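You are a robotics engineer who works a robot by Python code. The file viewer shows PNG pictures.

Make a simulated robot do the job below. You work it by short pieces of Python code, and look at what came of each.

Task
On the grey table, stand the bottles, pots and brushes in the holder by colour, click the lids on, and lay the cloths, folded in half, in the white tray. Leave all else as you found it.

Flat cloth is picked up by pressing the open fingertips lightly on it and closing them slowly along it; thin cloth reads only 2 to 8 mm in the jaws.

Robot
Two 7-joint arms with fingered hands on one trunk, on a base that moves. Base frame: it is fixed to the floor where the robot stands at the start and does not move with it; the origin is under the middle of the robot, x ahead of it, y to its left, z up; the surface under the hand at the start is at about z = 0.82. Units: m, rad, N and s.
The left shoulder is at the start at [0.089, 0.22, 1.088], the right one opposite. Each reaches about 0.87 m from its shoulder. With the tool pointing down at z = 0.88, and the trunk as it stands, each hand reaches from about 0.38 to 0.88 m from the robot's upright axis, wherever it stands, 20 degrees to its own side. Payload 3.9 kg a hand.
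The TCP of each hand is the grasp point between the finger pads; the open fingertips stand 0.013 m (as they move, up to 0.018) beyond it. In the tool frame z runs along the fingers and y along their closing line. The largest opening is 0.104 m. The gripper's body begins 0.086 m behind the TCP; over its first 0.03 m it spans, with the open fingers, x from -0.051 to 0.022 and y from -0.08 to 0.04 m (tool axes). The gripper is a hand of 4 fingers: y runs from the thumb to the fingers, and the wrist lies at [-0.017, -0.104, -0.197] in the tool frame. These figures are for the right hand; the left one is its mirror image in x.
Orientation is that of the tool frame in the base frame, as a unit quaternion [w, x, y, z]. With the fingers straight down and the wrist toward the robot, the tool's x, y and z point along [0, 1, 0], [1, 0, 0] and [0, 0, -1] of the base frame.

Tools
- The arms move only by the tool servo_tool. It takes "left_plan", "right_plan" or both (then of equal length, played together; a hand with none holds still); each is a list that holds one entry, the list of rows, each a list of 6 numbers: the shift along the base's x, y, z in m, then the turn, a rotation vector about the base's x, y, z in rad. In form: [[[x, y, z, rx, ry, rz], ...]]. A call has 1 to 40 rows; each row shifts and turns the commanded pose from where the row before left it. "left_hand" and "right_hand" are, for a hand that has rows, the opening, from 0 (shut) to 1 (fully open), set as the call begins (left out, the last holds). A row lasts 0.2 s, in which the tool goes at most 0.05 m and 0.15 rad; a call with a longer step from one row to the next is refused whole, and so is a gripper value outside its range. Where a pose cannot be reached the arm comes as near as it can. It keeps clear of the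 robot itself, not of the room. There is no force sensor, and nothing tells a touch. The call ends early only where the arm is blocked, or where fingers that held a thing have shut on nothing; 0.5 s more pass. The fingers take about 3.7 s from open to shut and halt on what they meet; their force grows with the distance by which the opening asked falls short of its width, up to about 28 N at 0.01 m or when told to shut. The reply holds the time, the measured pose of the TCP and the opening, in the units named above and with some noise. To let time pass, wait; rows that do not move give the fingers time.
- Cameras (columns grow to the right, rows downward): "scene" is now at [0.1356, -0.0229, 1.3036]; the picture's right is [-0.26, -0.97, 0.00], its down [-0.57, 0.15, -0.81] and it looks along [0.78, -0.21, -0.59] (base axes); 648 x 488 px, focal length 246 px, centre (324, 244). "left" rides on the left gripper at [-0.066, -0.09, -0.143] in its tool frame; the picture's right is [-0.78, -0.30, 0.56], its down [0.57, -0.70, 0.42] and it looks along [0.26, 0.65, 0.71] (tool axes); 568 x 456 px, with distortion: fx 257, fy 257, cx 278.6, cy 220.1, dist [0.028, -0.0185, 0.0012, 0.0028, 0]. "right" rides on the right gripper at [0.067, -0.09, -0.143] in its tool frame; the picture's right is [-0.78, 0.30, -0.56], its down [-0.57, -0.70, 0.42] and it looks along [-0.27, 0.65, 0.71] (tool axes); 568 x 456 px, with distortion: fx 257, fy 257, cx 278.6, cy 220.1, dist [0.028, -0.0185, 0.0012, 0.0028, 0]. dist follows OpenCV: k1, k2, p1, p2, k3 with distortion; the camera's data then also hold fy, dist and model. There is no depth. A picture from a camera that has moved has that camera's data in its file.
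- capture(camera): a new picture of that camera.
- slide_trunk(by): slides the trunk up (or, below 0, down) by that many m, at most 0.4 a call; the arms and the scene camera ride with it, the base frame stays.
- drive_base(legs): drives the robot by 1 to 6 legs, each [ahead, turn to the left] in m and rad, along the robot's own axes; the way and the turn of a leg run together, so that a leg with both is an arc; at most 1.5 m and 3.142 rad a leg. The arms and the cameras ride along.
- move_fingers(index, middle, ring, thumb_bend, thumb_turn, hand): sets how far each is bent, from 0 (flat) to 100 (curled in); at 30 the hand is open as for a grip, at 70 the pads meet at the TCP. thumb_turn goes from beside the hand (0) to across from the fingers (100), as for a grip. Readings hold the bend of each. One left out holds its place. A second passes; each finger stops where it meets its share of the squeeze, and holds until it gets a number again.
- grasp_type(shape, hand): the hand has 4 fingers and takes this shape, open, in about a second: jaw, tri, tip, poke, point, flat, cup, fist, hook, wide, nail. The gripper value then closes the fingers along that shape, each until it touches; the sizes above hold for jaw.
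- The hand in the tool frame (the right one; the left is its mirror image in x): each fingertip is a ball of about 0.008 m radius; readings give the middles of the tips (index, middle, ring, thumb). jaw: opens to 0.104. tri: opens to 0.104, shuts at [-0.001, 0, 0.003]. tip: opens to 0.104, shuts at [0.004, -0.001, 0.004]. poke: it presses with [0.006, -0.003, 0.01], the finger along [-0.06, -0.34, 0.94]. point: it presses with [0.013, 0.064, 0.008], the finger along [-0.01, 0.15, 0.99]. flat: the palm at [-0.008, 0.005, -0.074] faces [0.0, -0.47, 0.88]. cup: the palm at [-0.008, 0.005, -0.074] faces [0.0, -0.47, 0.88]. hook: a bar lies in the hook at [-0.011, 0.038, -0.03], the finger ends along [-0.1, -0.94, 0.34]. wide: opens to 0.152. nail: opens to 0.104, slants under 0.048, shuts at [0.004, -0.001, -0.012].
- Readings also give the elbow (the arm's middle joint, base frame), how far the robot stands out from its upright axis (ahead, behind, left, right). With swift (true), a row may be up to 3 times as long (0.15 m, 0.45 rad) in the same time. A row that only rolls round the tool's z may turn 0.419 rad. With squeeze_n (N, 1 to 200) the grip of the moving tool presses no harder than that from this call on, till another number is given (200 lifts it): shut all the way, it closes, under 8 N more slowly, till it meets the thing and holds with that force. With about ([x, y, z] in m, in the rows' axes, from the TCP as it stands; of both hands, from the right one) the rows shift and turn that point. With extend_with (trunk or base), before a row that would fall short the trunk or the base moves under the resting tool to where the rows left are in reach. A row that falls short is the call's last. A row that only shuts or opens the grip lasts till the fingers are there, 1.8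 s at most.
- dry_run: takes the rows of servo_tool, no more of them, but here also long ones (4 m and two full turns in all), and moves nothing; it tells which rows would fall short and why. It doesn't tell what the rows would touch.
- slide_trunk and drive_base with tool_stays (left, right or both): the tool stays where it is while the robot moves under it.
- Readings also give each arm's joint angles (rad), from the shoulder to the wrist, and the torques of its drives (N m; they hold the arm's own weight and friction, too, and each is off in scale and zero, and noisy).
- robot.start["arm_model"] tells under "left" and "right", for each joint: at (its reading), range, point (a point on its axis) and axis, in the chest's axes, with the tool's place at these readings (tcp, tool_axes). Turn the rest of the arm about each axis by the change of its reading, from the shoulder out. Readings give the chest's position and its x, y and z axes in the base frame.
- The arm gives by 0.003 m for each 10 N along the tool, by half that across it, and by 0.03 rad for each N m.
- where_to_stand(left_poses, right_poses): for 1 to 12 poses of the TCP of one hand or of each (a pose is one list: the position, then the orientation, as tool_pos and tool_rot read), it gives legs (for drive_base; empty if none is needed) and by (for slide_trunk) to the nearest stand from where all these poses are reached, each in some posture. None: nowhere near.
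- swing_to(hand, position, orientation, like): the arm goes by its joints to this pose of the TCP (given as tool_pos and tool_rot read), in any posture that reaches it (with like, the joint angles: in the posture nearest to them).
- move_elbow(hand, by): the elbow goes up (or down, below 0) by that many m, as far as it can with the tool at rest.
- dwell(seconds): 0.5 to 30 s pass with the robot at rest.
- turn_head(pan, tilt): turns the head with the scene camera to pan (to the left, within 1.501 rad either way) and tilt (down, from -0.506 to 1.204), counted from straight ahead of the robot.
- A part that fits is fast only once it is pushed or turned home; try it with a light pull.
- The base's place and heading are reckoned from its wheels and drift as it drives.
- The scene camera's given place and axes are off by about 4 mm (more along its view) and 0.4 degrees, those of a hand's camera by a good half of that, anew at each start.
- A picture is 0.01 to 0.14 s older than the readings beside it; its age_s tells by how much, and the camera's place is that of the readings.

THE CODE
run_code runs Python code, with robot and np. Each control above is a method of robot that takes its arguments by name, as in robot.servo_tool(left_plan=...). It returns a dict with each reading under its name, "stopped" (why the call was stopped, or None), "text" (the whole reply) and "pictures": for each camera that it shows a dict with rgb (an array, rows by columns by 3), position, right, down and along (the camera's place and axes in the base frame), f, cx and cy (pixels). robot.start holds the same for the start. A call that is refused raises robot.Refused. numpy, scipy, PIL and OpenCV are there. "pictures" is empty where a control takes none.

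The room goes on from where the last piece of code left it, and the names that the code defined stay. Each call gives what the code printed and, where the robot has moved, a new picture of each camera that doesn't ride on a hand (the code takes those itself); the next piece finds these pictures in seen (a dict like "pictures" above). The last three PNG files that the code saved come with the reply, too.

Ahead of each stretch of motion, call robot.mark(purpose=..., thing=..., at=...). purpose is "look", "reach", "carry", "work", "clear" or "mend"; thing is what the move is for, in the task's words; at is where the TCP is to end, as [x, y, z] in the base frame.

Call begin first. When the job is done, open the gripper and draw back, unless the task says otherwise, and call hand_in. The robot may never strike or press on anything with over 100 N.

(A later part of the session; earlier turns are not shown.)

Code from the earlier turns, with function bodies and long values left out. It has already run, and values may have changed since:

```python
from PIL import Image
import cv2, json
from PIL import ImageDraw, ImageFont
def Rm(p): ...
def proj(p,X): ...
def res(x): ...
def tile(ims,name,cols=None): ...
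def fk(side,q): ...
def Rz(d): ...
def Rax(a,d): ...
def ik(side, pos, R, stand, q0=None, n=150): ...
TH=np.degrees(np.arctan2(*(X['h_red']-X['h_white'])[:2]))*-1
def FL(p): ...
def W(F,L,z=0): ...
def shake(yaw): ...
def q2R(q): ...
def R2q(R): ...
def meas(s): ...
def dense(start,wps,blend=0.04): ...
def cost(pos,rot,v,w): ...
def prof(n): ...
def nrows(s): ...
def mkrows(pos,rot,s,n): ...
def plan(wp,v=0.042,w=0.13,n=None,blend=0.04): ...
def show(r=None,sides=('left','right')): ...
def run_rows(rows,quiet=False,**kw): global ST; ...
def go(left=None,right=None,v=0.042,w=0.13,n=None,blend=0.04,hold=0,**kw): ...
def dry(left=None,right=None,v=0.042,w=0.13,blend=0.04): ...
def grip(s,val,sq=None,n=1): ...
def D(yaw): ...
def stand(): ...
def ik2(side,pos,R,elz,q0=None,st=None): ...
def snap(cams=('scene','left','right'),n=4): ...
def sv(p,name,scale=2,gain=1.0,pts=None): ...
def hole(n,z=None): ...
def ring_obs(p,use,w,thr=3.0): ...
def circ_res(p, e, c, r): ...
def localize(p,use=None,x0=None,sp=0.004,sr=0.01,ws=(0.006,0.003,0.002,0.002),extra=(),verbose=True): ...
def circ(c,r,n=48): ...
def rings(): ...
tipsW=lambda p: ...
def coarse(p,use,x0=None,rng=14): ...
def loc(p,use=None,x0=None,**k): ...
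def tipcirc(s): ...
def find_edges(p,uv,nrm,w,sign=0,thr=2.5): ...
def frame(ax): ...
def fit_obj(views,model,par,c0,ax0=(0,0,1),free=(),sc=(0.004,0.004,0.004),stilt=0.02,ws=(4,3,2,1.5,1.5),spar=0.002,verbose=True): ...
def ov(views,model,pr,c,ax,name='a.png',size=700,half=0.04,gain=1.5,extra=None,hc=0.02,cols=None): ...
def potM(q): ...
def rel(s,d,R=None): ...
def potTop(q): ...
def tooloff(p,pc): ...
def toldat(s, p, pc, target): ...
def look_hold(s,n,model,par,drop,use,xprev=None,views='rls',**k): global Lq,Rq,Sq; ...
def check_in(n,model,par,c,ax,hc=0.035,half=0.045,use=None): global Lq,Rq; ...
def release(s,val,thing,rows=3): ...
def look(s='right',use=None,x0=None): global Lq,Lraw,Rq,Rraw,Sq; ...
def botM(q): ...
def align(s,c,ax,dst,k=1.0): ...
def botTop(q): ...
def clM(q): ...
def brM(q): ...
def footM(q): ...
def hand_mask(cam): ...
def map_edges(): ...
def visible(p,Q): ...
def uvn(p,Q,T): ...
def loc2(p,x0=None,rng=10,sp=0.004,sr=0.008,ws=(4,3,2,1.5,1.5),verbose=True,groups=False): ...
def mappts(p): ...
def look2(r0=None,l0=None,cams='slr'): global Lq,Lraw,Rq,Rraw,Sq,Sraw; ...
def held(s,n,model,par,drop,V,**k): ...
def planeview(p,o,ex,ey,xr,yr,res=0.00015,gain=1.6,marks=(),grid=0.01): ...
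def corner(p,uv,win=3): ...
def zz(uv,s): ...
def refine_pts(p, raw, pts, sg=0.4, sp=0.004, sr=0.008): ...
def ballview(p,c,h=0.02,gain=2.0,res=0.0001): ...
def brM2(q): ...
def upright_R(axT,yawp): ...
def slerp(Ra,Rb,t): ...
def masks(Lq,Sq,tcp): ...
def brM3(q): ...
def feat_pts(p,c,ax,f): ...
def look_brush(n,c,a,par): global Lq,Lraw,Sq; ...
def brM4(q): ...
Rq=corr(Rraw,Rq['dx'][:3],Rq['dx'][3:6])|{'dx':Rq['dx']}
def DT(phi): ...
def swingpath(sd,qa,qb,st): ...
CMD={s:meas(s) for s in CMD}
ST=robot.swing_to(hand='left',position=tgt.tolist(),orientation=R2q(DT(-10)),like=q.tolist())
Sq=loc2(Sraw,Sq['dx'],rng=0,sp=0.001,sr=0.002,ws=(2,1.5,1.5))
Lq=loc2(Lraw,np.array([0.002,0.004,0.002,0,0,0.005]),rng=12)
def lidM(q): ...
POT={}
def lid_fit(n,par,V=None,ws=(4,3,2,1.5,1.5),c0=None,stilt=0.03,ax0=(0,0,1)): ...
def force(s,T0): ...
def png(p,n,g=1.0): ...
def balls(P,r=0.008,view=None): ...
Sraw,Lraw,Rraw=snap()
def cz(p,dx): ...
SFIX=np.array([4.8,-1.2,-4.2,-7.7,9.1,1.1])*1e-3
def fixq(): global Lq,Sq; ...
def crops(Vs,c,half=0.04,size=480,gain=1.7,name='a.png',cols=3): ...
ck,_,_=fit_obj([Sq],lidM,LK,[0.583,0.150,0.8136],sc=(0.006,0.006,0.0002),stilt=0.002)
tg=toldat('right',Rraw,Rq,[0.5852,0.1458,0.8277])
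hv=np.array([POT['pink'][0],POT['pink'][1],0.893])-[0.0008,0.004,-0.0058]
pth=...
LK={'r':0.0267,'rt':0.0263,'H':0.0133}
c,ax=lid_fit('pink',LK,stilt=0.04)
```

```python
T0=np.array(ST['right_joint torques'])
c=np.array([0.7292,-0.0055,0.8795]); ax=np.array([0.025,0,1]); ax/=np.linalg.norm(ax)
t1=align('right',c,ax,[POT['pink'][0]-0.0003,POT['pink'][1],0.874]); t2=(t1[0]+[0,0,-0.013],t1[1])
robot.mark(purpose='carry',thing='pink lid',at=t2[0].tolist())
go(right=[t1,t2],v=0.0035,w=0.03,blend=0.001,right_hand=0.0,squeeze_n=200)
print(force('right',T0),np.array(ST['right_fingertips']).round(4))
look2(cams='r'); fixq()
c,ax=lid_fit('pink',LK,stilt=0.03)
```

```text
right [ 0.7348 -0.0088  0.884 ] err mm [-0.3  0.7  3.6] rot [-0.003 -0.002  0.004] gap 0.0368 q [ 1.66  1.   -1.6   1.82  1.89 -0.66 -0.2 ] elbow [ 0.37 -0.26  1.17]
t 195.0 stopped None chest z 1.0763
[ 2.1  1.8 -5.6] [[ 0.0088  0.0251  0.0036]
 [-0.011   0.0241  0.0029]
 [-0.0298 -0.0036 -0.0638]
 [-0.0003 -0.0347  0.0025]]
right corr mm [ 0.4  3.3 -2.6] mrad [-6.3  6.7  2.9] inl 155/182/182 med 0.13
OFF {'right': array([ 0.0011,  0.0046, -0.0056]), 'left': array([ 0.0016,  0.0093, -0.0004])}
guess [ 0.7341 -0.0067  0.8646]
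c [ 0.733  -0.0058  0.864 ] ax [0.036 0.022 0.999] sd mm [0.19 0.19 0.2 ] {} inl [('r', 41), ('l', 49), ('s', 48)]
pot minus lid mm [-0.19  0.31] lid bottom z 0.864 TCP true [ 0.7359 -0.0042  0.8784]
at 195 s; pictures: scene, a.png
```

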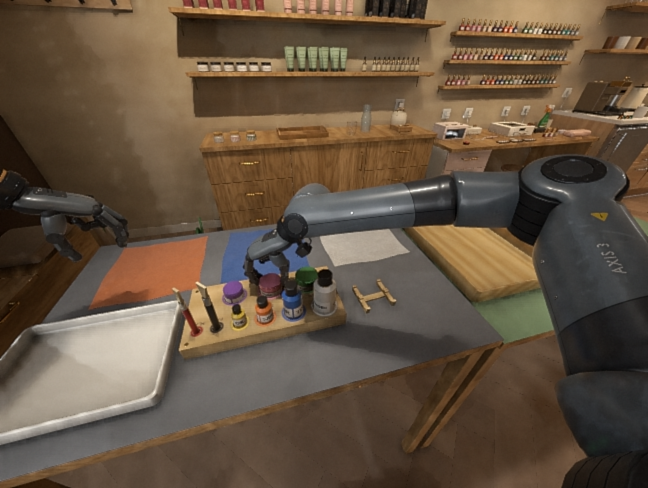

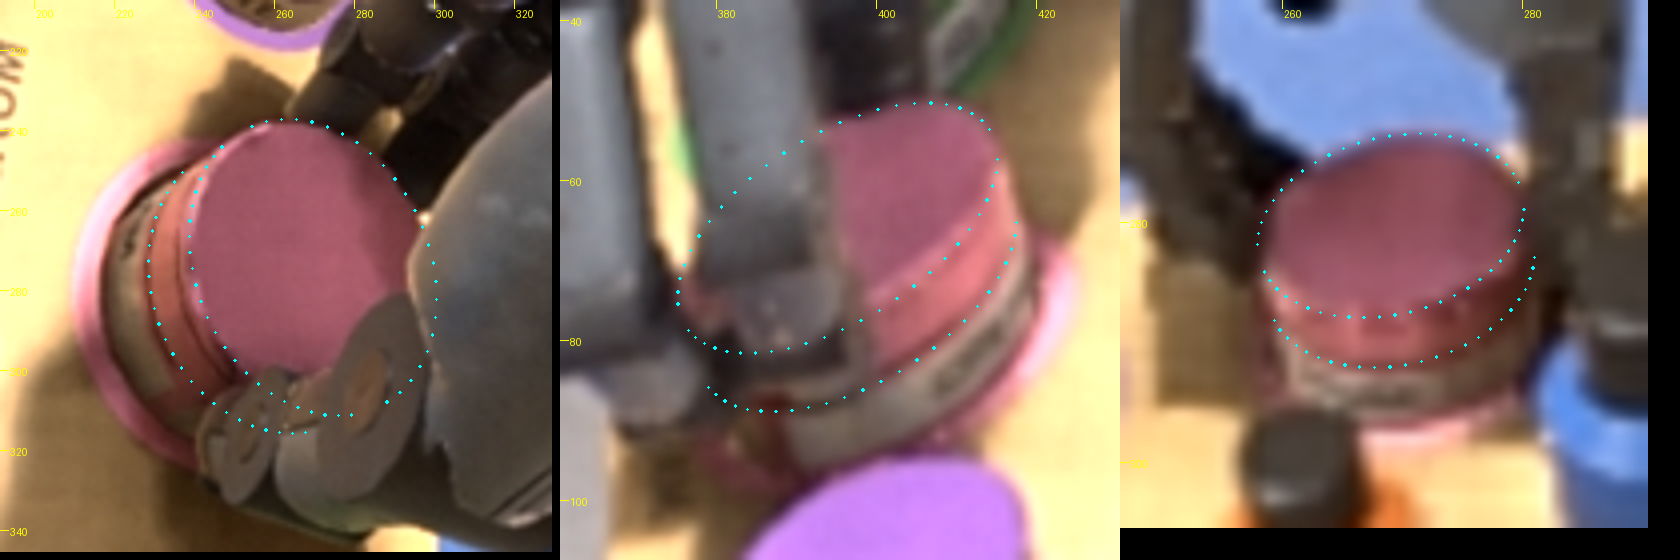

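```python
Bq=[Rq,Lq,Sq]
robot.mark(purpose='work',thing='pink lid',at=(CMD['right'][0]+[0,0,-0.019]).tolist())
go(right=[rel('right',[0,0,-0.019])],v=0.004)
print(force('right',T0),np.array(ST['right_fingertips']).round(4))
look2(cams='r'); fixq()
c,ax,_=fit_obj([Rq,Lq,Sq],lidM,LK,[*POT['pink'][:2],0.863],sc=(0.002,)*3,stilt=0.03,ws=(2,1.5,1.5))
crops(Bq+[Rq,Lq,Sq],np.array([*POT['pink'][:2],0.864]))
```

```text
right [ 0.7356 -0.0081  0.8782] err mm [ 0.5  1.4 16.8] rot [ 0.    -0.015  0.002] gap 0.0374 q [ 1.65  1.   -1.61  1.81  1.86 -0.63 -0.2 ] elbow [ 0.38 -0.26  1.16]
t 196.9 stopped None chest z 1.076
[  3.9   3.6 -24.3] [[ 0.0091  0.0242  0.0044]
 [-0.0108  0.0237  0.0032]
 [-0.0298 -0.0036 -0.0638]
 [-0.001  -0.0359  0.003 ]]
right corr mm [ 0.6  3.4 -2.7] mrad [-6.3  7.   2.3] inl 150/172/172 med 0.15
OFF {'right': array([ 0.0013,  0.0047, -0.0058]), 'left': array([ 0.0016,  0.0093, -0.0004])}
c [ 0.7325 -0.0057  0.8626] ax [-0.018 -0.001  1.   ] sd mm [0.2  0.18 0.2 ] {} inl [('r', 41), ('l', 44), ('s', 45)]
at 197 s; pictures: scene, a.png
```

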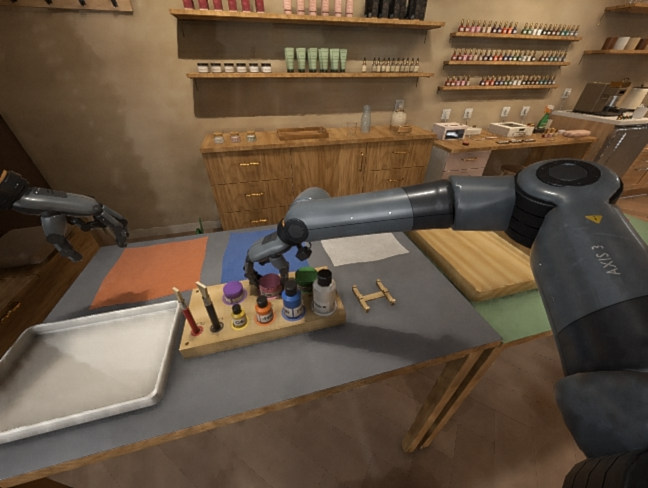

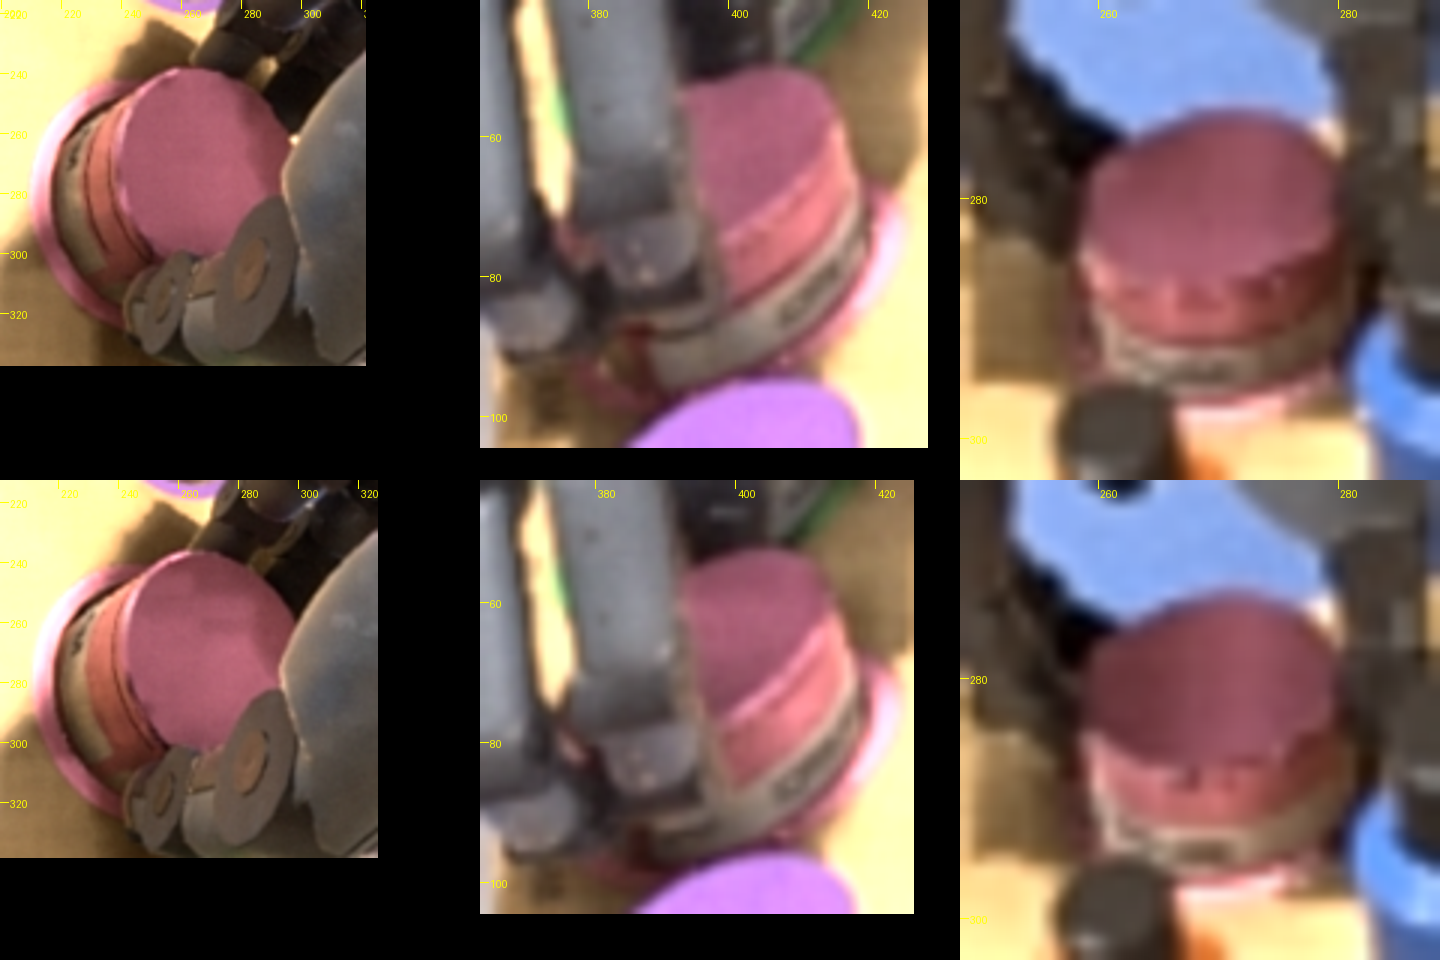

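```python
robot.mark(purpose='work',thing='pink lid',at=(CMD['right'][0]+[0,0,0.023]).tolist())
go(right=[rel('right',[0,0,0.016])],v=0.008)
go(right=[rel('right',[0,0,0.007])],v=0.002,right_hand=0.0,squeeze_n=7)
print(force('right',T0),np.array(ST['right_fingertips']).round(4))
Bq=[Rq,Lq,Sq]
look2(cams='r'); fixq()
c,ax,_=fit_obj([Rq,Lq,Sq],lidM,LK,[*POT['pink'][:2],0.867],sc=(0.002,)*3,stilt=0.03,ws=(3,2,1.5,1.5))
crops(Bq+[Rq,Lq,Sq],np.array([*POT['pink'][:2],0.864]))
```

```text
right [ 0.7351 -0.0082  0.8802] err mm [0.  1.3 2.8] rot [ 0.003 -0.004  0.002] gap 0.0365 q [ 1.65  1.   -1.6   1.82  1.87 -0.65 -0.2 ] elbow [ 0.37 -0.26  1.16]
t 198.1 stopped None chest z 1.076
right [ 0.735  -0.0086  0.8842] err mm [-0.1  0.9 -0.2] rot [0.002 0.001 0.002] gap 0.04 q [ 1.65  1.01 -1.59  1.82  1.88 -0.66 -0.2 ] elbow [ 0.37 -0.26  1.16]
t 199.4 stopped None chest z 1.076
[-1.9 -1.1  2.9] [[ 0.0093  0.0254  0.0045]
 [-0.011   0.0239  0.0036]
 [-0.0297 -0.0039 -0.0647]
 [-0.0009 -0.0366  0.0028]]
right corr mm [ 0.6  3.4 -2.5] mrad [-7.   7.4  2.7] inl 154/179/179 med 0.14
OFF {'right': array([ 0.0012,  0.0046, -0.0056]), 'left': array([ 0.0016,  0.0093, -0.0004])}
c [ 0.7318 -0.0058  0.866 ] ax [ 0.018 -0.001  1.   ] sd mm [0.2  0.18 0.2 ] {} inl [('r', 40), ('l', 37), ('s', 44)]
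at 199 s; pictures: scene, a.png
```

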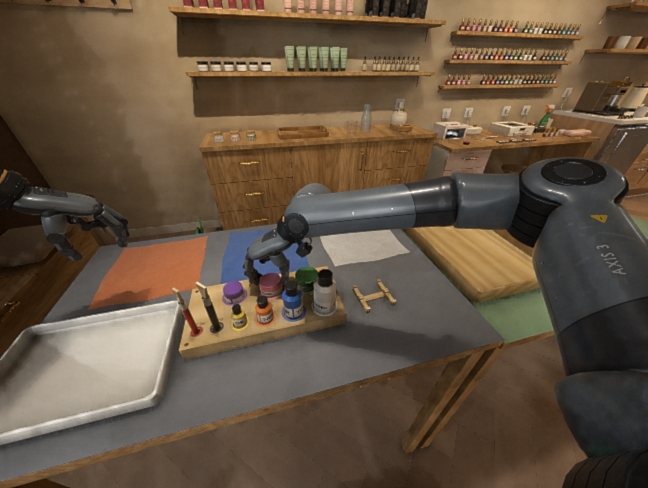

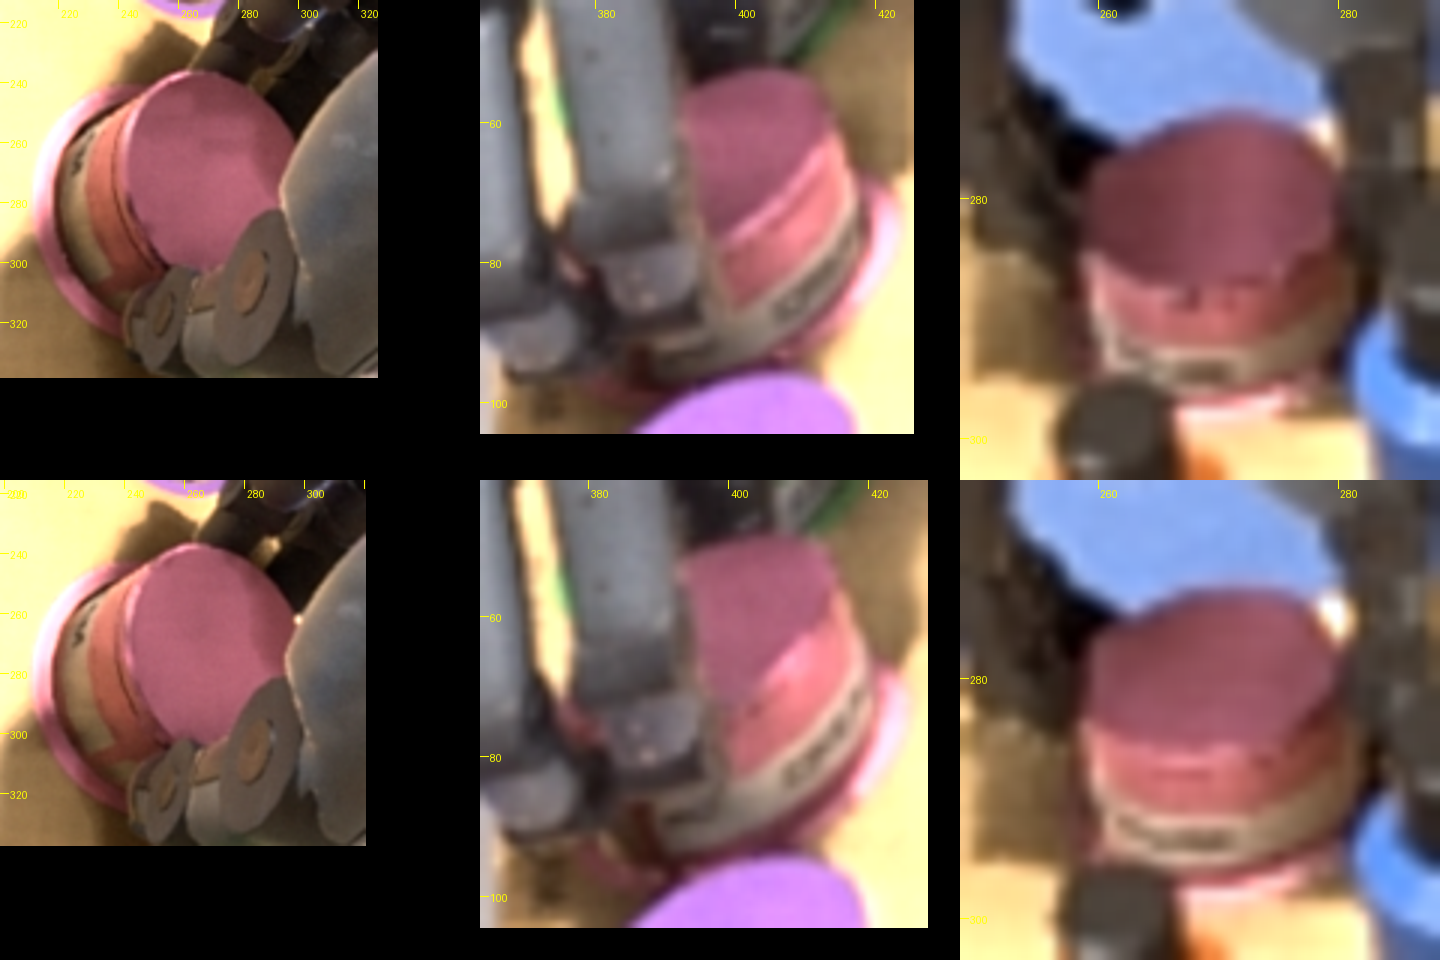

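```python
robot.mark(purpose='carry',thing='pink pot',at=(CMD['right'][0]+[0,0,-0.0042]).tolist())
go(right=[rel('right',[0,0,-0.0042])],v=0.01)
release('right',0.62,'pink lid')
look2(cams='r'); fixq()
def orthoT(p,z,Fr,Lr,res=0.001,grid=0.05,name=None,gain=1.0,marks=None):
    Fs=np.arange(Fr[1],Fr[0],-res); Ls=np.arange(Lr[1],Lr[0],-res); Lg,Fg=np.meshgrid(Ls,Fs)
    o=W(0,0,0); eF=W(1,0,0)-o; eL=W(0,1,0)-o
    P=o+Fg.reshape(-1,1)*eF+Lg.reshape(-1,1)*eL+[0,0,z]
    uv=proj(p,P); dep=(P-p['position'])@Rm(p)[2]; ang=np.linalg.norm(P-p['position'],axis=1)
    uv[(dep/ang<0.45)]=-10
    uv=uv.reshape(Fg.shape+(2,)).astype(np.float32)
    im=cv2.remap(np.asarray(p['rgb']).astype(np.float32),uv[...,0],uv[...,1],cv2.INTER_CUBIC)
    I=Image.fromarray(np.clip(im*gain,0,255).astype(np.uint8)); d=ImageDraw.Draw(I,'RGBA')
    if grid:
        for x in np.arange(np.ceil(Fr[0]/grid)*grid,Fr[1],grid):
            r=(Fr[1]-x)/res; d.line([(0,r),(I.width,r)],fill=(0,255,255,70)); d.text((2,r),'%.2f'%x,fill=(255,255,0,255))
        for y in np.arange(np.ceil(Lr[0]/grid)*grid,Lr[1],grid):
            c=(Lr[1]-y)/res; d.line([(c,0),(c,I.height)],fill=(0,255,255,70)); d.text((c+2,2),'%.2f'%y,fill=(255,255,0,255))
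    for m in (marks or []):
        c=(Lr[1]-m[1])/res; r=(Fr[1]-m[0])/res; d.ellipse([c-2,r-2,c+2,r+2],outline=(255,0,0,255))
    if name: I.save(name)
    return I
orthoT(Sq,0.8155,(0.42,1.1),(-0.3,0.85),0.0008,name='a.png',gain=1.3)
orthoT(Lq,0.8155,(0.42,1.1),(-0.3,0.85),0.0008,name='b.png')
orthoT(Rq,0.8155,(0.42,1.1),(-0.3,0.85),0.0008,name='c.png',gain=1.2)
```

```text
right [ 0.7343 -0.0081  0.8812] err mm [-0.8  1.4  1. ] rot [0.004 0.    0.002] gap 0.04 q [ 1.64  1.01 -1.59  1.82  1.88 -0.66 -0.2 ] elbow [ 0.37 -0.26  1.16]
t 200.1 stopped None chest z 1.0761
right corr mm [ 0.6  3.6 -2.3] mrad [-7.7  7.3  2.3] inl 153/179/179 med 0.14
OFF {'right': array([ 0.0012,  0.0046, -0.0055]), 'left': array([ 0.0016,  0.0093, -0.0004])}
at 201 s; pictures: scene, a.png, b.png, c.png
```

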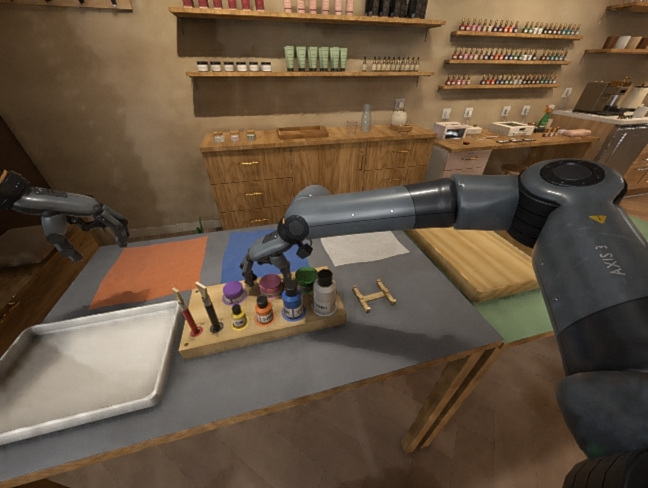

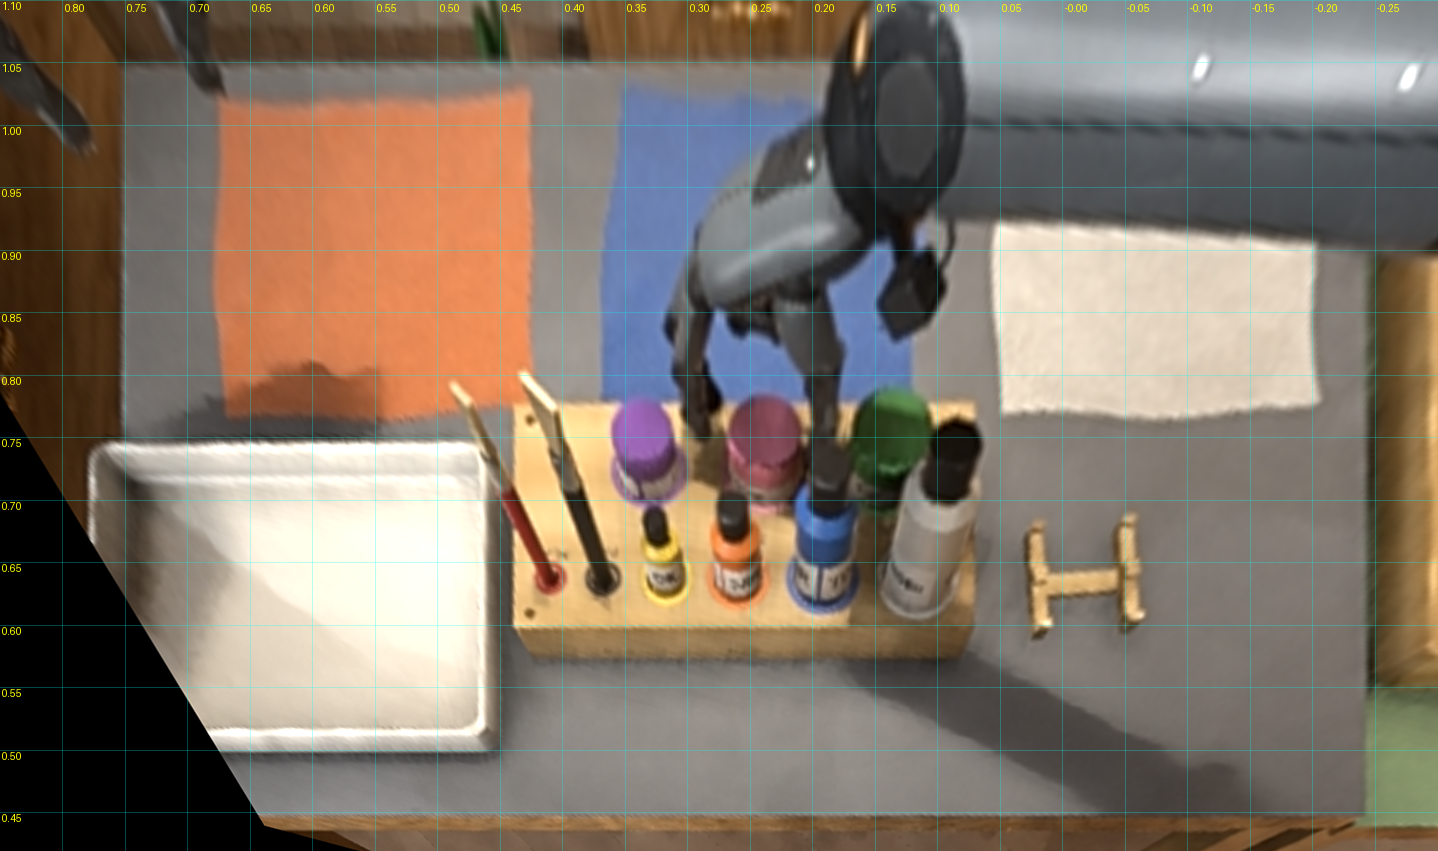

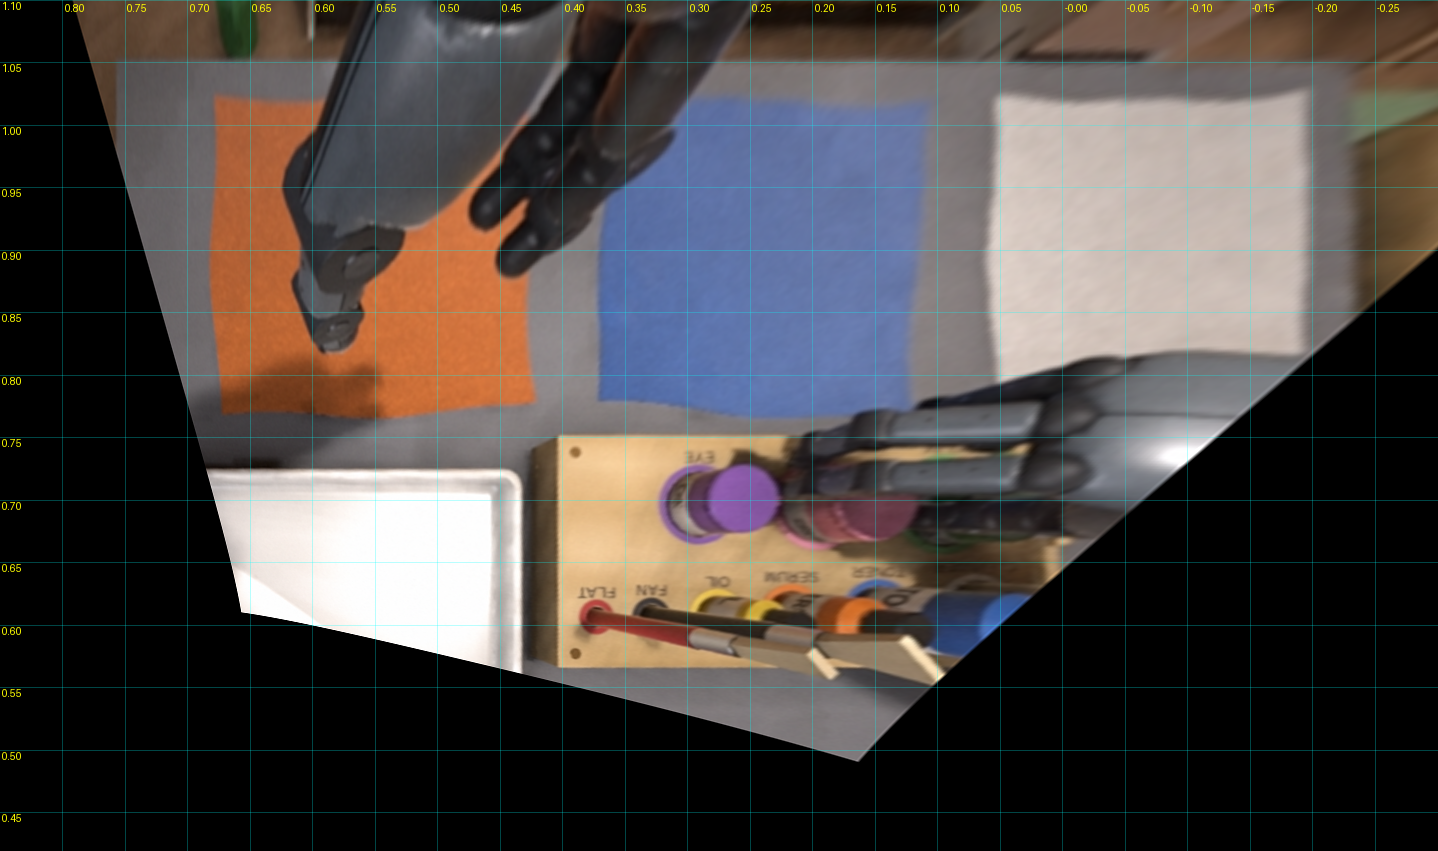

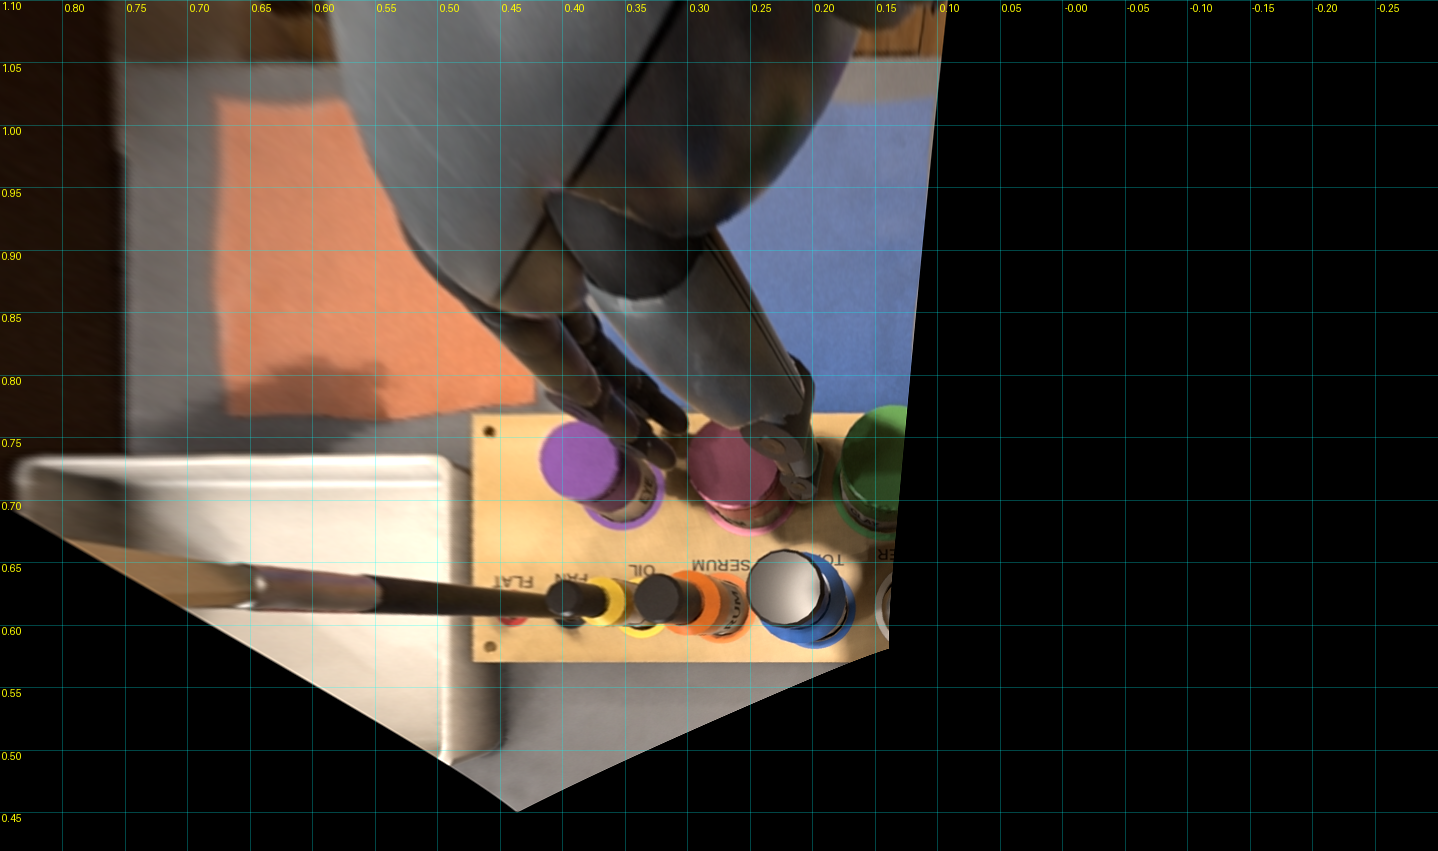

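```python
for q4 in (0.03,0.3,0.5,0.8,2.2,2.4,2.51):
    q=np.array([1,1,-1,q4,1,-1,0.]); p,R,pts,axs=fk('right',q); w=p+R@[-0.017,-0.104,-0.197]
    print(q4,np.linalg.norm(w-pts[1]).round(3),np.linalg.norm(pts[5]-pts[1]).round(3))
print(pts.round(3)); print(stand()); print({k:v for k,v in ST.items() if k not in('pictures','text','arm_model')})
```

```text
0.03 0.635 0.634
0.3 0.642 0.642
0.5 0.64 0.64
0.8 0.626 0.625
2.2 0.387 0.387
2.4 0.335 0.335
2.51 0.306 0.305
[[ 0.07  -0.154  0.   ]
 [ 0.087 -0.22   0.009]
 [ 0.143 -0.284 -0.009]
 [ 0.296 -0.414 -0.051]
 [ 0.316 -0.303 -0.04 ]
 [ 0.355 -0.074  0.018]
 [ 0.371 -0.037 -0.019]]
(0.1869, 0.1973, np.float64(-19.48039604754178), 1.076)
{'stopped': None, 'time_s': 201.5, 'left_tool_pos': [0.9008, 0.2716, 0.9898], 'left_tool_rot': [0.0, 0.996, 0.093, 0.001], 'left_finger_gap': 0.057, 'left_shape': 'tri', 'left_bend': [48.0, 48.0, 95.0, 47.0, 100.0], 'left_fingertips': [[-0.0097, 0.0349, 0.0044], [0.0116, 0.0365, 0.0039], [0.0303, -0.0076, -0.0542], [-0.0006, -0.037, 0.0029]], 'left_joint angles': [1.068, 1.157, -0.557, 1.375, 1.785, -1.461, -0.62], 'left_joint torques': [17.58, 9.03, 8.27, 1.02, -0.49, 0.62, -0.07], 'left_elbow': [0.5941, 0.521, 1.076], 'right_tool_pos': [0.7338, -0.0093, 0.8805], 'right_tool_rot': [0.011, 0.336, 0.942, 0.004], 'right_finger_gap': 0.0672, 'right_shape': 'tri', 'right_bend': [44.0, 45.0, 96.0, 44.0, 99.0], 'right_fingertips': [[0.0103, 0.0402, 0.0057], [-0.0103, 0.0406, 0.0043], [-0.0305, -0.0064, -0.0546], [0.0007, -0.0416, 0.0028]], 'right_joint angles': [1.644, 1.007, -1.59, 1.819, 1.876, -0.661, -0.199], 'right_joint torques': [16.71, 4.37, 9.21, -2.06, -0.69, 0.78, 0.06], 'right_elbow': [0.3739, -0.2611, 1.1619], "right joints allow a turn about the tool's z of": [0.175, -2.618], 'trunk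 travel left (down, up)': [-0.529, 0.411], 'robot x, y, heading': [0.186, 0.1963, -0.335], 'stands out': [0.71, 0.24, 0.52, 0.44], 'chest position': [0.1869, 0.1973, 1.076], 'chest axes': [[0.9428, -0.3335, -0.0002], [0.3335, 0.9428, -0.0001], [0.0002, 0.0, 1.0]], 'head pan, tilt': [-0.262, 0.632]}
at 201 s; pictures: none, as the robot has not moved
```

```python
def shFL(F0,L0,h,side):
    h=np.radians(h); s=1 if side=='left' else -1
    return np.array([F0+0.087*np.cos(h)-s*0.22*np.sin(h),L0+0.087*np.sin(h)+s*0.22*np.cos(h)])
def dists(F0,L0,h,zc,Fc,Lc,z,half=0.1):
    out=[]
    for side,s in (('left',1),('right',-1)):
        w=np.array([Fc-0.104,Lc+s*(half-0.017)]); out.append(np.hypot(np.linalg.norm(w-shFL(F0,L0,h,side)),z+0.197-(zc+0.009)))
    return np.array(out)
TASK={'white':(0.897,-0.072,0.828),'blue':(0.897,0.24,0.828),'orange':(0.896,0.552,0.828),'tray':(0.54,0.60,0.84)}
for F0 in (0.14,0.17,0.2,0.23):
  for L0 in (0.22,0.25,0.28):
    s='F%.2f L%.2f '%(F0,L0)
    for n,t in TASK.items():
        hs=[h for h in range(-50,70) if (lambda d: d.max()<=0.632 and d.min()>=0.32)(dists(F0,L0,h,1.076,*t))]
        s+=' %s %s'%(n,(hs[0],hs[-1]) if hs else None)
    print(s)
```

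```text
F0.14 L0.22  white None blue (-10, 12) orange None tray (-32, 65)
F0.14 L0.25  white None blue (-11, 10) orange None tray (-50, 57)
F0.14 L0.28  white None blue (-13, 8) orange None tray (-50, 50)
F0.17 L0.22  white (-19, -15) blue (-17, 19) orange None tray (-48, 64)
F0.17 L0.25  white None blue (-19, 17) orange (16, 18) tray (-50, 56)
F0.17 L0.28  white None blue (-20, 15) orange (11, 20) tray (-50, 49)
F0.20 L0.22  white (-26, -9) blue (-24, 26) orange (16, 24) tray (-50, 63)
F0.20 L0.25  white (-24, -14) blue (-26, 25) orange (11, 26) tray (-50, 56)
F0.20 L0.28  white (-22, -19) blue (-27, 22) orange (6, 27) tray (-50, 48)
F0.23 L0.22  white (-33, -3) blue (-32, 34) orange (10, 31) tray (-50, 64)
F0.23 L0.25  white (-31, -9) blue (-33, 32) orange (5, 33) tray (-50, 56)
F0.23 L0.28  white (-29, -14) blue (-35, 30) orange (0, 34) tray (-50, 48)
at 201 s; pictures: none, as the robot has not moved
```

```python
def xf(stA,stB):
    # rigid map: a pose riding with the robot from stand A to stand B (x,y,heading deg, base frame)
    Rr=Rz(stB[2]-stA[2]); a=np.array([stA[0],stA[1],0]); b=np.array([stB[0],stB[1],0])
    return lambda p,R: (Rr@(np.array(p)-a)+b,Rr@R)
def after(st,ahead,turn):
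    h=np.radians(st[2]); t=np.radians(turn); ch=ahead*(np.sinc(t/2/np.pi))
    return (st[0]+ch*np.cos(h+t/2),st[1]+ch*np.sin(h+t/2),st[2]+turn,st[3])
st0=stand(); stA=after(st0,0.097,-17); stB=after(stA,0,41)
print(FL(np.array([*stA[:2],0])),stA[2]-np.degrees(TH) if abs(TH)<1 else stA[2]-TH)
back=xf(stA,st0)
PW={'left':(0.897,0.031),'right':(0.901,-0.169)}
pre={s:back(W(*PW[s],0.90),DT(1)) for s in PW}; low={s:back(W(*PW[s],0.83),DT(1)) for s in PW}
print({s:FL(pre[s][0]).round(3) for s in pre})
pl=[(W(0.84,0.42,0.97),DT(-20)),pre['left']]
pr_=[rel('right',[0,0,0.045]),(W(0.77,0.16,0.94),DT(48)),pre['right']]
dry(left=pl,right=pr_)
dry(left=pl+[low['left']],right=pr_+[low['right']])
for s in PW:
    for z in (0.83,0.97):
        q2,e,m,el=ik2(s,W(*PW[s],z),DT(1),1.12,q0=np.array([1.5,0.9,-1.5,1.2,1.3,-0.8,1.0]),st=stA); print(s,z,q2.round(2),round(e,4),round(m,2),FL(el).round(2),el[2].round(2))
```

```text
[0.20647885 0.23361567] -17.120368718008862
{'left': array([0.831, 0.256]), 'right': array([0.893, 0.066])}
13 rows: every row is in reach
left fingertips at the last pose, as now bent (base frame): [[0.903, -0.044, 0.896], [0.904, -0.023, 0.896], [0.862, -0.003, 0.954], [0.831, -0.033, 0.897]]
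right fingertips at the last pose, as now bent (base frame): [[0.903, -0.224, 0.896], [0.903, -0.245, 0.896], [0.855, -0.263, 0.955], [0.821, -0.232, 0.898]]
14 rows: every row is in reach
left fingertips at the last pose, as now bent (base frame): [[0.903, -0.044, 0.826], [0.904, -0.023, 0.826], [0.862, -0.003, 0.884], [0.831, -0.033, 0.827]]
right fingertips at the last pose, as now bent (base frame): [[0.903, -0.224, 0.826], [0.903, -0.245, 0.827], [0.855, -0.263, 0.886], [0.821, -0.232, 0.828]]
left 0.83 [ 1.64  0.49 -1.77  1.28  1.13 -1.11  1.66] 0.0 0.8 [0.64 0.35] 1.12
left 0.97 [ 1.59  0.53 -1.28  1.27  1.02 -1.47  1.4 ] 0.0 0.54 [0.64 0.36] 1.12
right 0.83 [ 1.57  0.78 -1.78  1.09  1.69 -0.6   0.37] 0.0 0.79 [ 0.46 -0.18] 1.12
right 0.97 [ 1.49  0.82 -1.2   1.09  1.44 -1.05  0.29] 0.0 0.96 [ 0.45 -0.19] 1.12
at 201 s; pictures: scene
```

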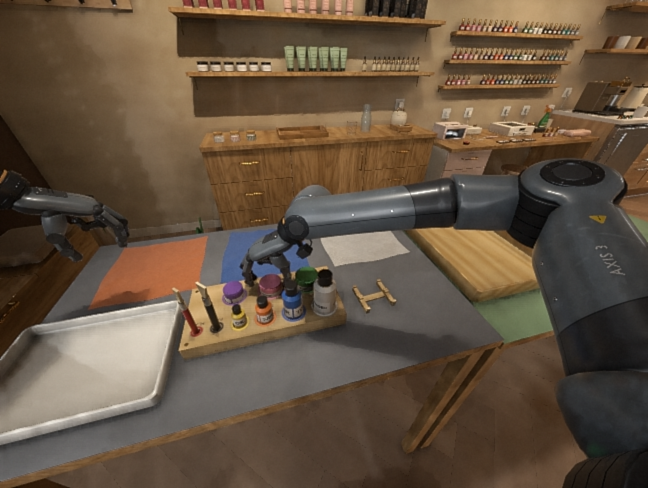

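```python
robot.mark(purpose='reach',thing='white cloth',at=W(*PW['right'],0.83).tolist())
go(left=pl,right=pr_,left_hand=0.52,right_hand=0.52) if False else None
# the right hand keeps its opening until it is clear of the pot
rows=plan({'left':pl,'right':pr_},0.042,0.13,None,0.035)
print(len(rows['left']), np.cumsum(rows['right'][:,2]).round(3))
run_rows(rows)
for s in ('left','right'): print(s,FL(np.array(ST[s+'_elbow'])).round(3),ST[s+'_elbow'][2])
Sraw,Lraw,Rraw=snap(); png(Lraw,'l.png'); png(Rraw,'r.png')
```

```text
13 [0.011 0.036 0.049 0.052 0.056 0.057 0.054 0.048 0.041 0.034 0.027 0.022
 0.02 ]
left [ 0.8682 -0.0336  0.8999] err mm [-0.3 -0.  -0.1] rot [-0.    -0.003  0.001] gap 0.057 q [ 1.34  0.43 -1.1   1.25  0.72 -1.5   1.36] elbow [0.62 0.3  1.04]
right [ 0.8634 -0.2328  0.9006] err mm [-0.9  0.8  0.6] rot [0.006 0.003 0.004] gap 0.0669 q [ 1.67  0.83 -1.74  1.12  1.77 -0.72  0.33] elbow [ 0.41 -0.23  1.15]
t 204.7 stopped None chest z 1.0761
left [0.487 0.491] 1.0432
right [ 0.464 -0.078] 1.154
at 205 s; pictures: scene, l.png, r.png
```

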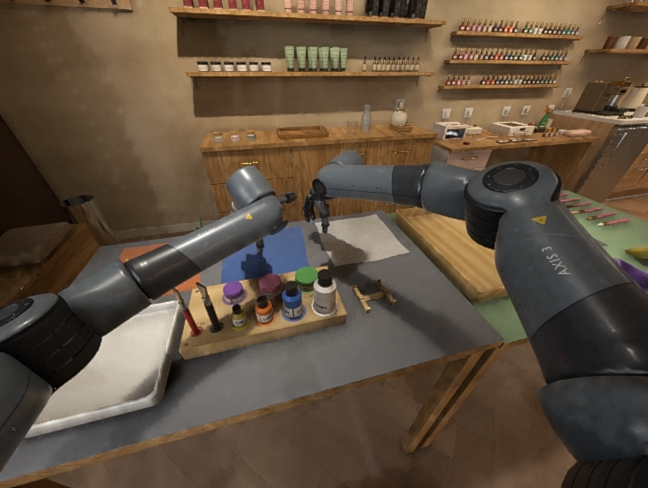

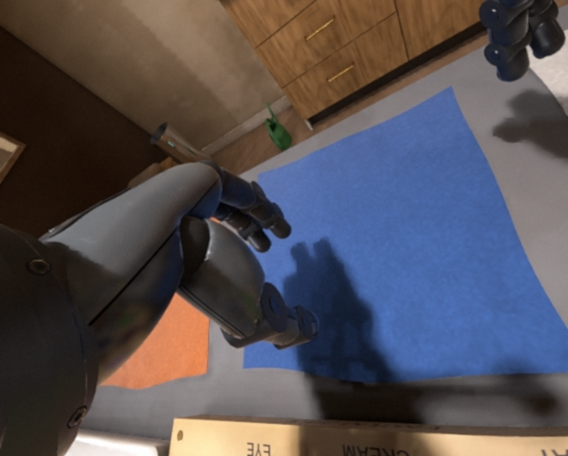

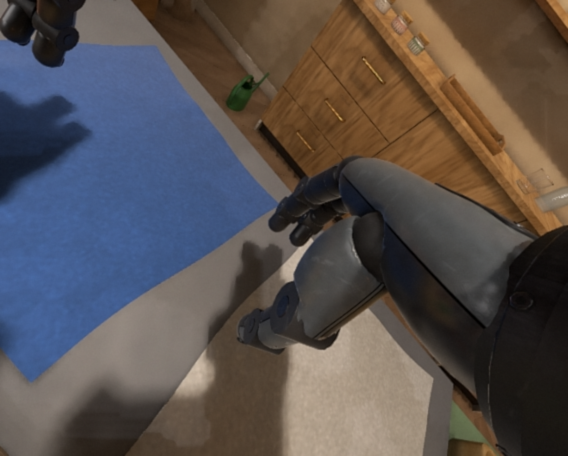

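```python
robot.mark(purpose='reach',thing='white cloth',at=W(*PW['left'],0.83).tolist())
ST=robot.move_elbow(hand='left',by=0.11); show()
print(ST['left_elbow'])
assert ST['left_elbow'][2]>1.12
ST=robot.drive_base(legs=[[0.097,float(np.radians(-17))]]); print(ST['stopped'])
CMD={s:meas(s) for s in CMD}; show(); st=stand(); print(st,stA, ST['robot x, y, heading'])
Sraw,Lraw,Rraw=snap(); png(Lraw,'l.png'); png(Rraw,'r.png')
```

```text
left [ 0.8685 -0.0331  0.8995] err mm [ 0.   0.5 -0.5] rot [0.001 0.004 0.004] gap 0.057 q [ 1.75  0.55 -1.72  1.32  1.24 -1.18  1.59] elbow [0.62 0.3  1.16]
right [ 0.8636 -0.233   0.9005] err mm [-0.7  0.6  0.5] rot [0.003 0.003 0.004] gap 0.0669 q [ 1.67  0.83 -1.75  1.12  1.76 -0.71  0.33] elbow [ 0.41 -0.23  1.15]
t 206.1 stopped None chest z 1.0767
[0.62, 0.3021, 1.1569]
None
left [ 0.8564 -0.2677  0.9006] err mm [0. 0. 0.] rot [0. 0. 0.] gap 0.057 q [ 1.75  0.55 -1.72  1.32  1.23 -1.18  1.58] elbow [0.72 0.12 1.16]
right [ 0.7931 -0.4568  0.9009] err mm [0. 0. 0.] rot [0. 0. 0.] gap 0.0669 q [ 1.67  0.83 -1.74  1.12  1.76 -0.71  0.33] elbow [ 0.36 -0.32  1.15]
t 208.1 stopped None chest z 1.0767
(0.2726, 0.1526, np.float64(-36.513508237878085), 1.0767) (np.float64(0.2722476232810282), np.float64(0.1519573147472859), np.float64(-36.48039604754178), 1.076) [0.2741, 0.1501, -0.641]
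at 208 s; pictures: scene, l.png, r.png
```

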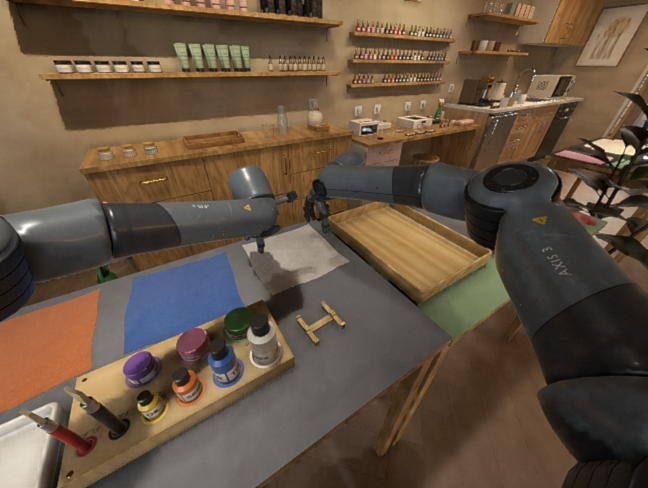

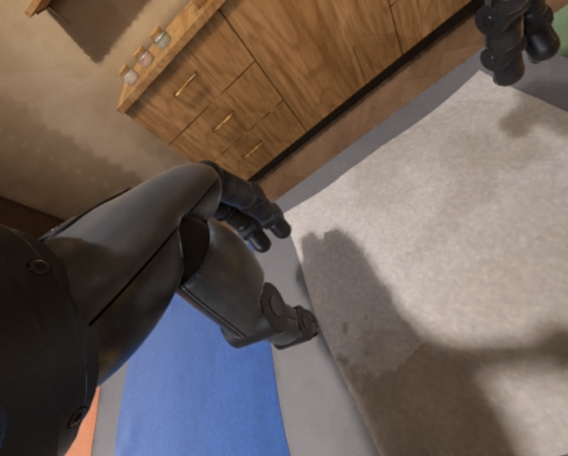

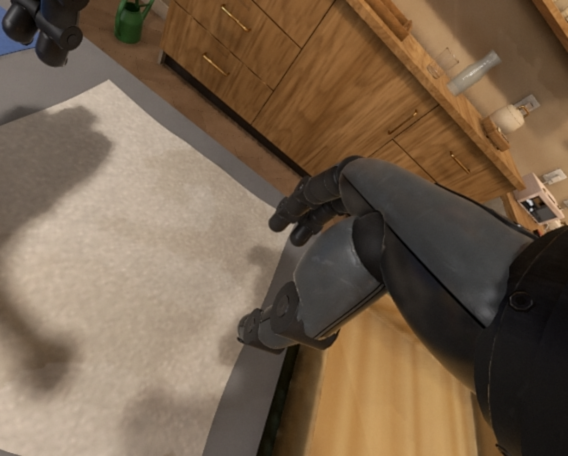

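```python
H0=-19.48
def rotdx(dx,dh): Rr=Rz(dh); return np.r_[Rr@dx[:3],Rr@dx[3:]]
x0=rotdx(SFIX,st[2]-H0); print((x0*1e3).round(1))
Sq=loc2(Sraw,x0,rng=8,sp=0.006,sr=0.01)
# planar drift of the base relative to the earlier calibration
def drift(Sq,x0):
    d=Sq['dx']-x0; c=np.array(Sraw['position'])
    return (lambda P: np.array([d[0],d[1],0])+np.cross([0,0,d[5]],np.array(P)-c)),d[5]
DR,dth=drift(Sq,x0); print('drift at hands',DR(meas('left')[0]).round(4),DR(meas('right')[0]).round(4),dth)
def handq(p,dx):
    x=np.array(dx,float).copy(); x[:3]+=DR(p['position']); x[5]+=dth; q=cz(p,x); q['dx']=x; return q
Lq=handq(Lraw,np.array([0.7,8,2.5,0,0,0])*1e-3); Rq=handq(Rraw,np.array([0.4,4,-2.6,0,0,0])*1e-3)
M=[(1.025,0.054),(1.028,-0.197),(0.778,-0.206),(0.77,0.049)]+[tuple(FL(meas(s)[0]+tooloff(p,q))) for s,p,q in (('left',Lraw,Lq),('right',Rraw,Rq))]
print(np.round(M,4))
tile([orthoT(v,0.8155,(0.72,1.08),(-0.26,0.14),0.0007,gain=1.3,marks=M) for v in (Sq,Lq,Rq)],'a.png')
```

```text
[ 4.2 -2.6 -4.2 -4.7 11.   1.1]
scene corr mm [ 2.9 -3.6 -3.8] mrad [-7.3  9.5  2.4] inl 296/349/350 med 0.20
drift at hands [-0.0009 -0.0004  0.    ] [-0.0006 -0.0005  0.    ] 0.0013302780499717833
[[ 1.025   0.054 ]
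 [ 1.028  -0.197 ]
 [ 0.778  -0.206 ]
 [ 0.77    0.049 ]
 [ 0.897   0.0391]
 [ 0.9008 -0.1649]]
at 208 s; pictures: a.png
```

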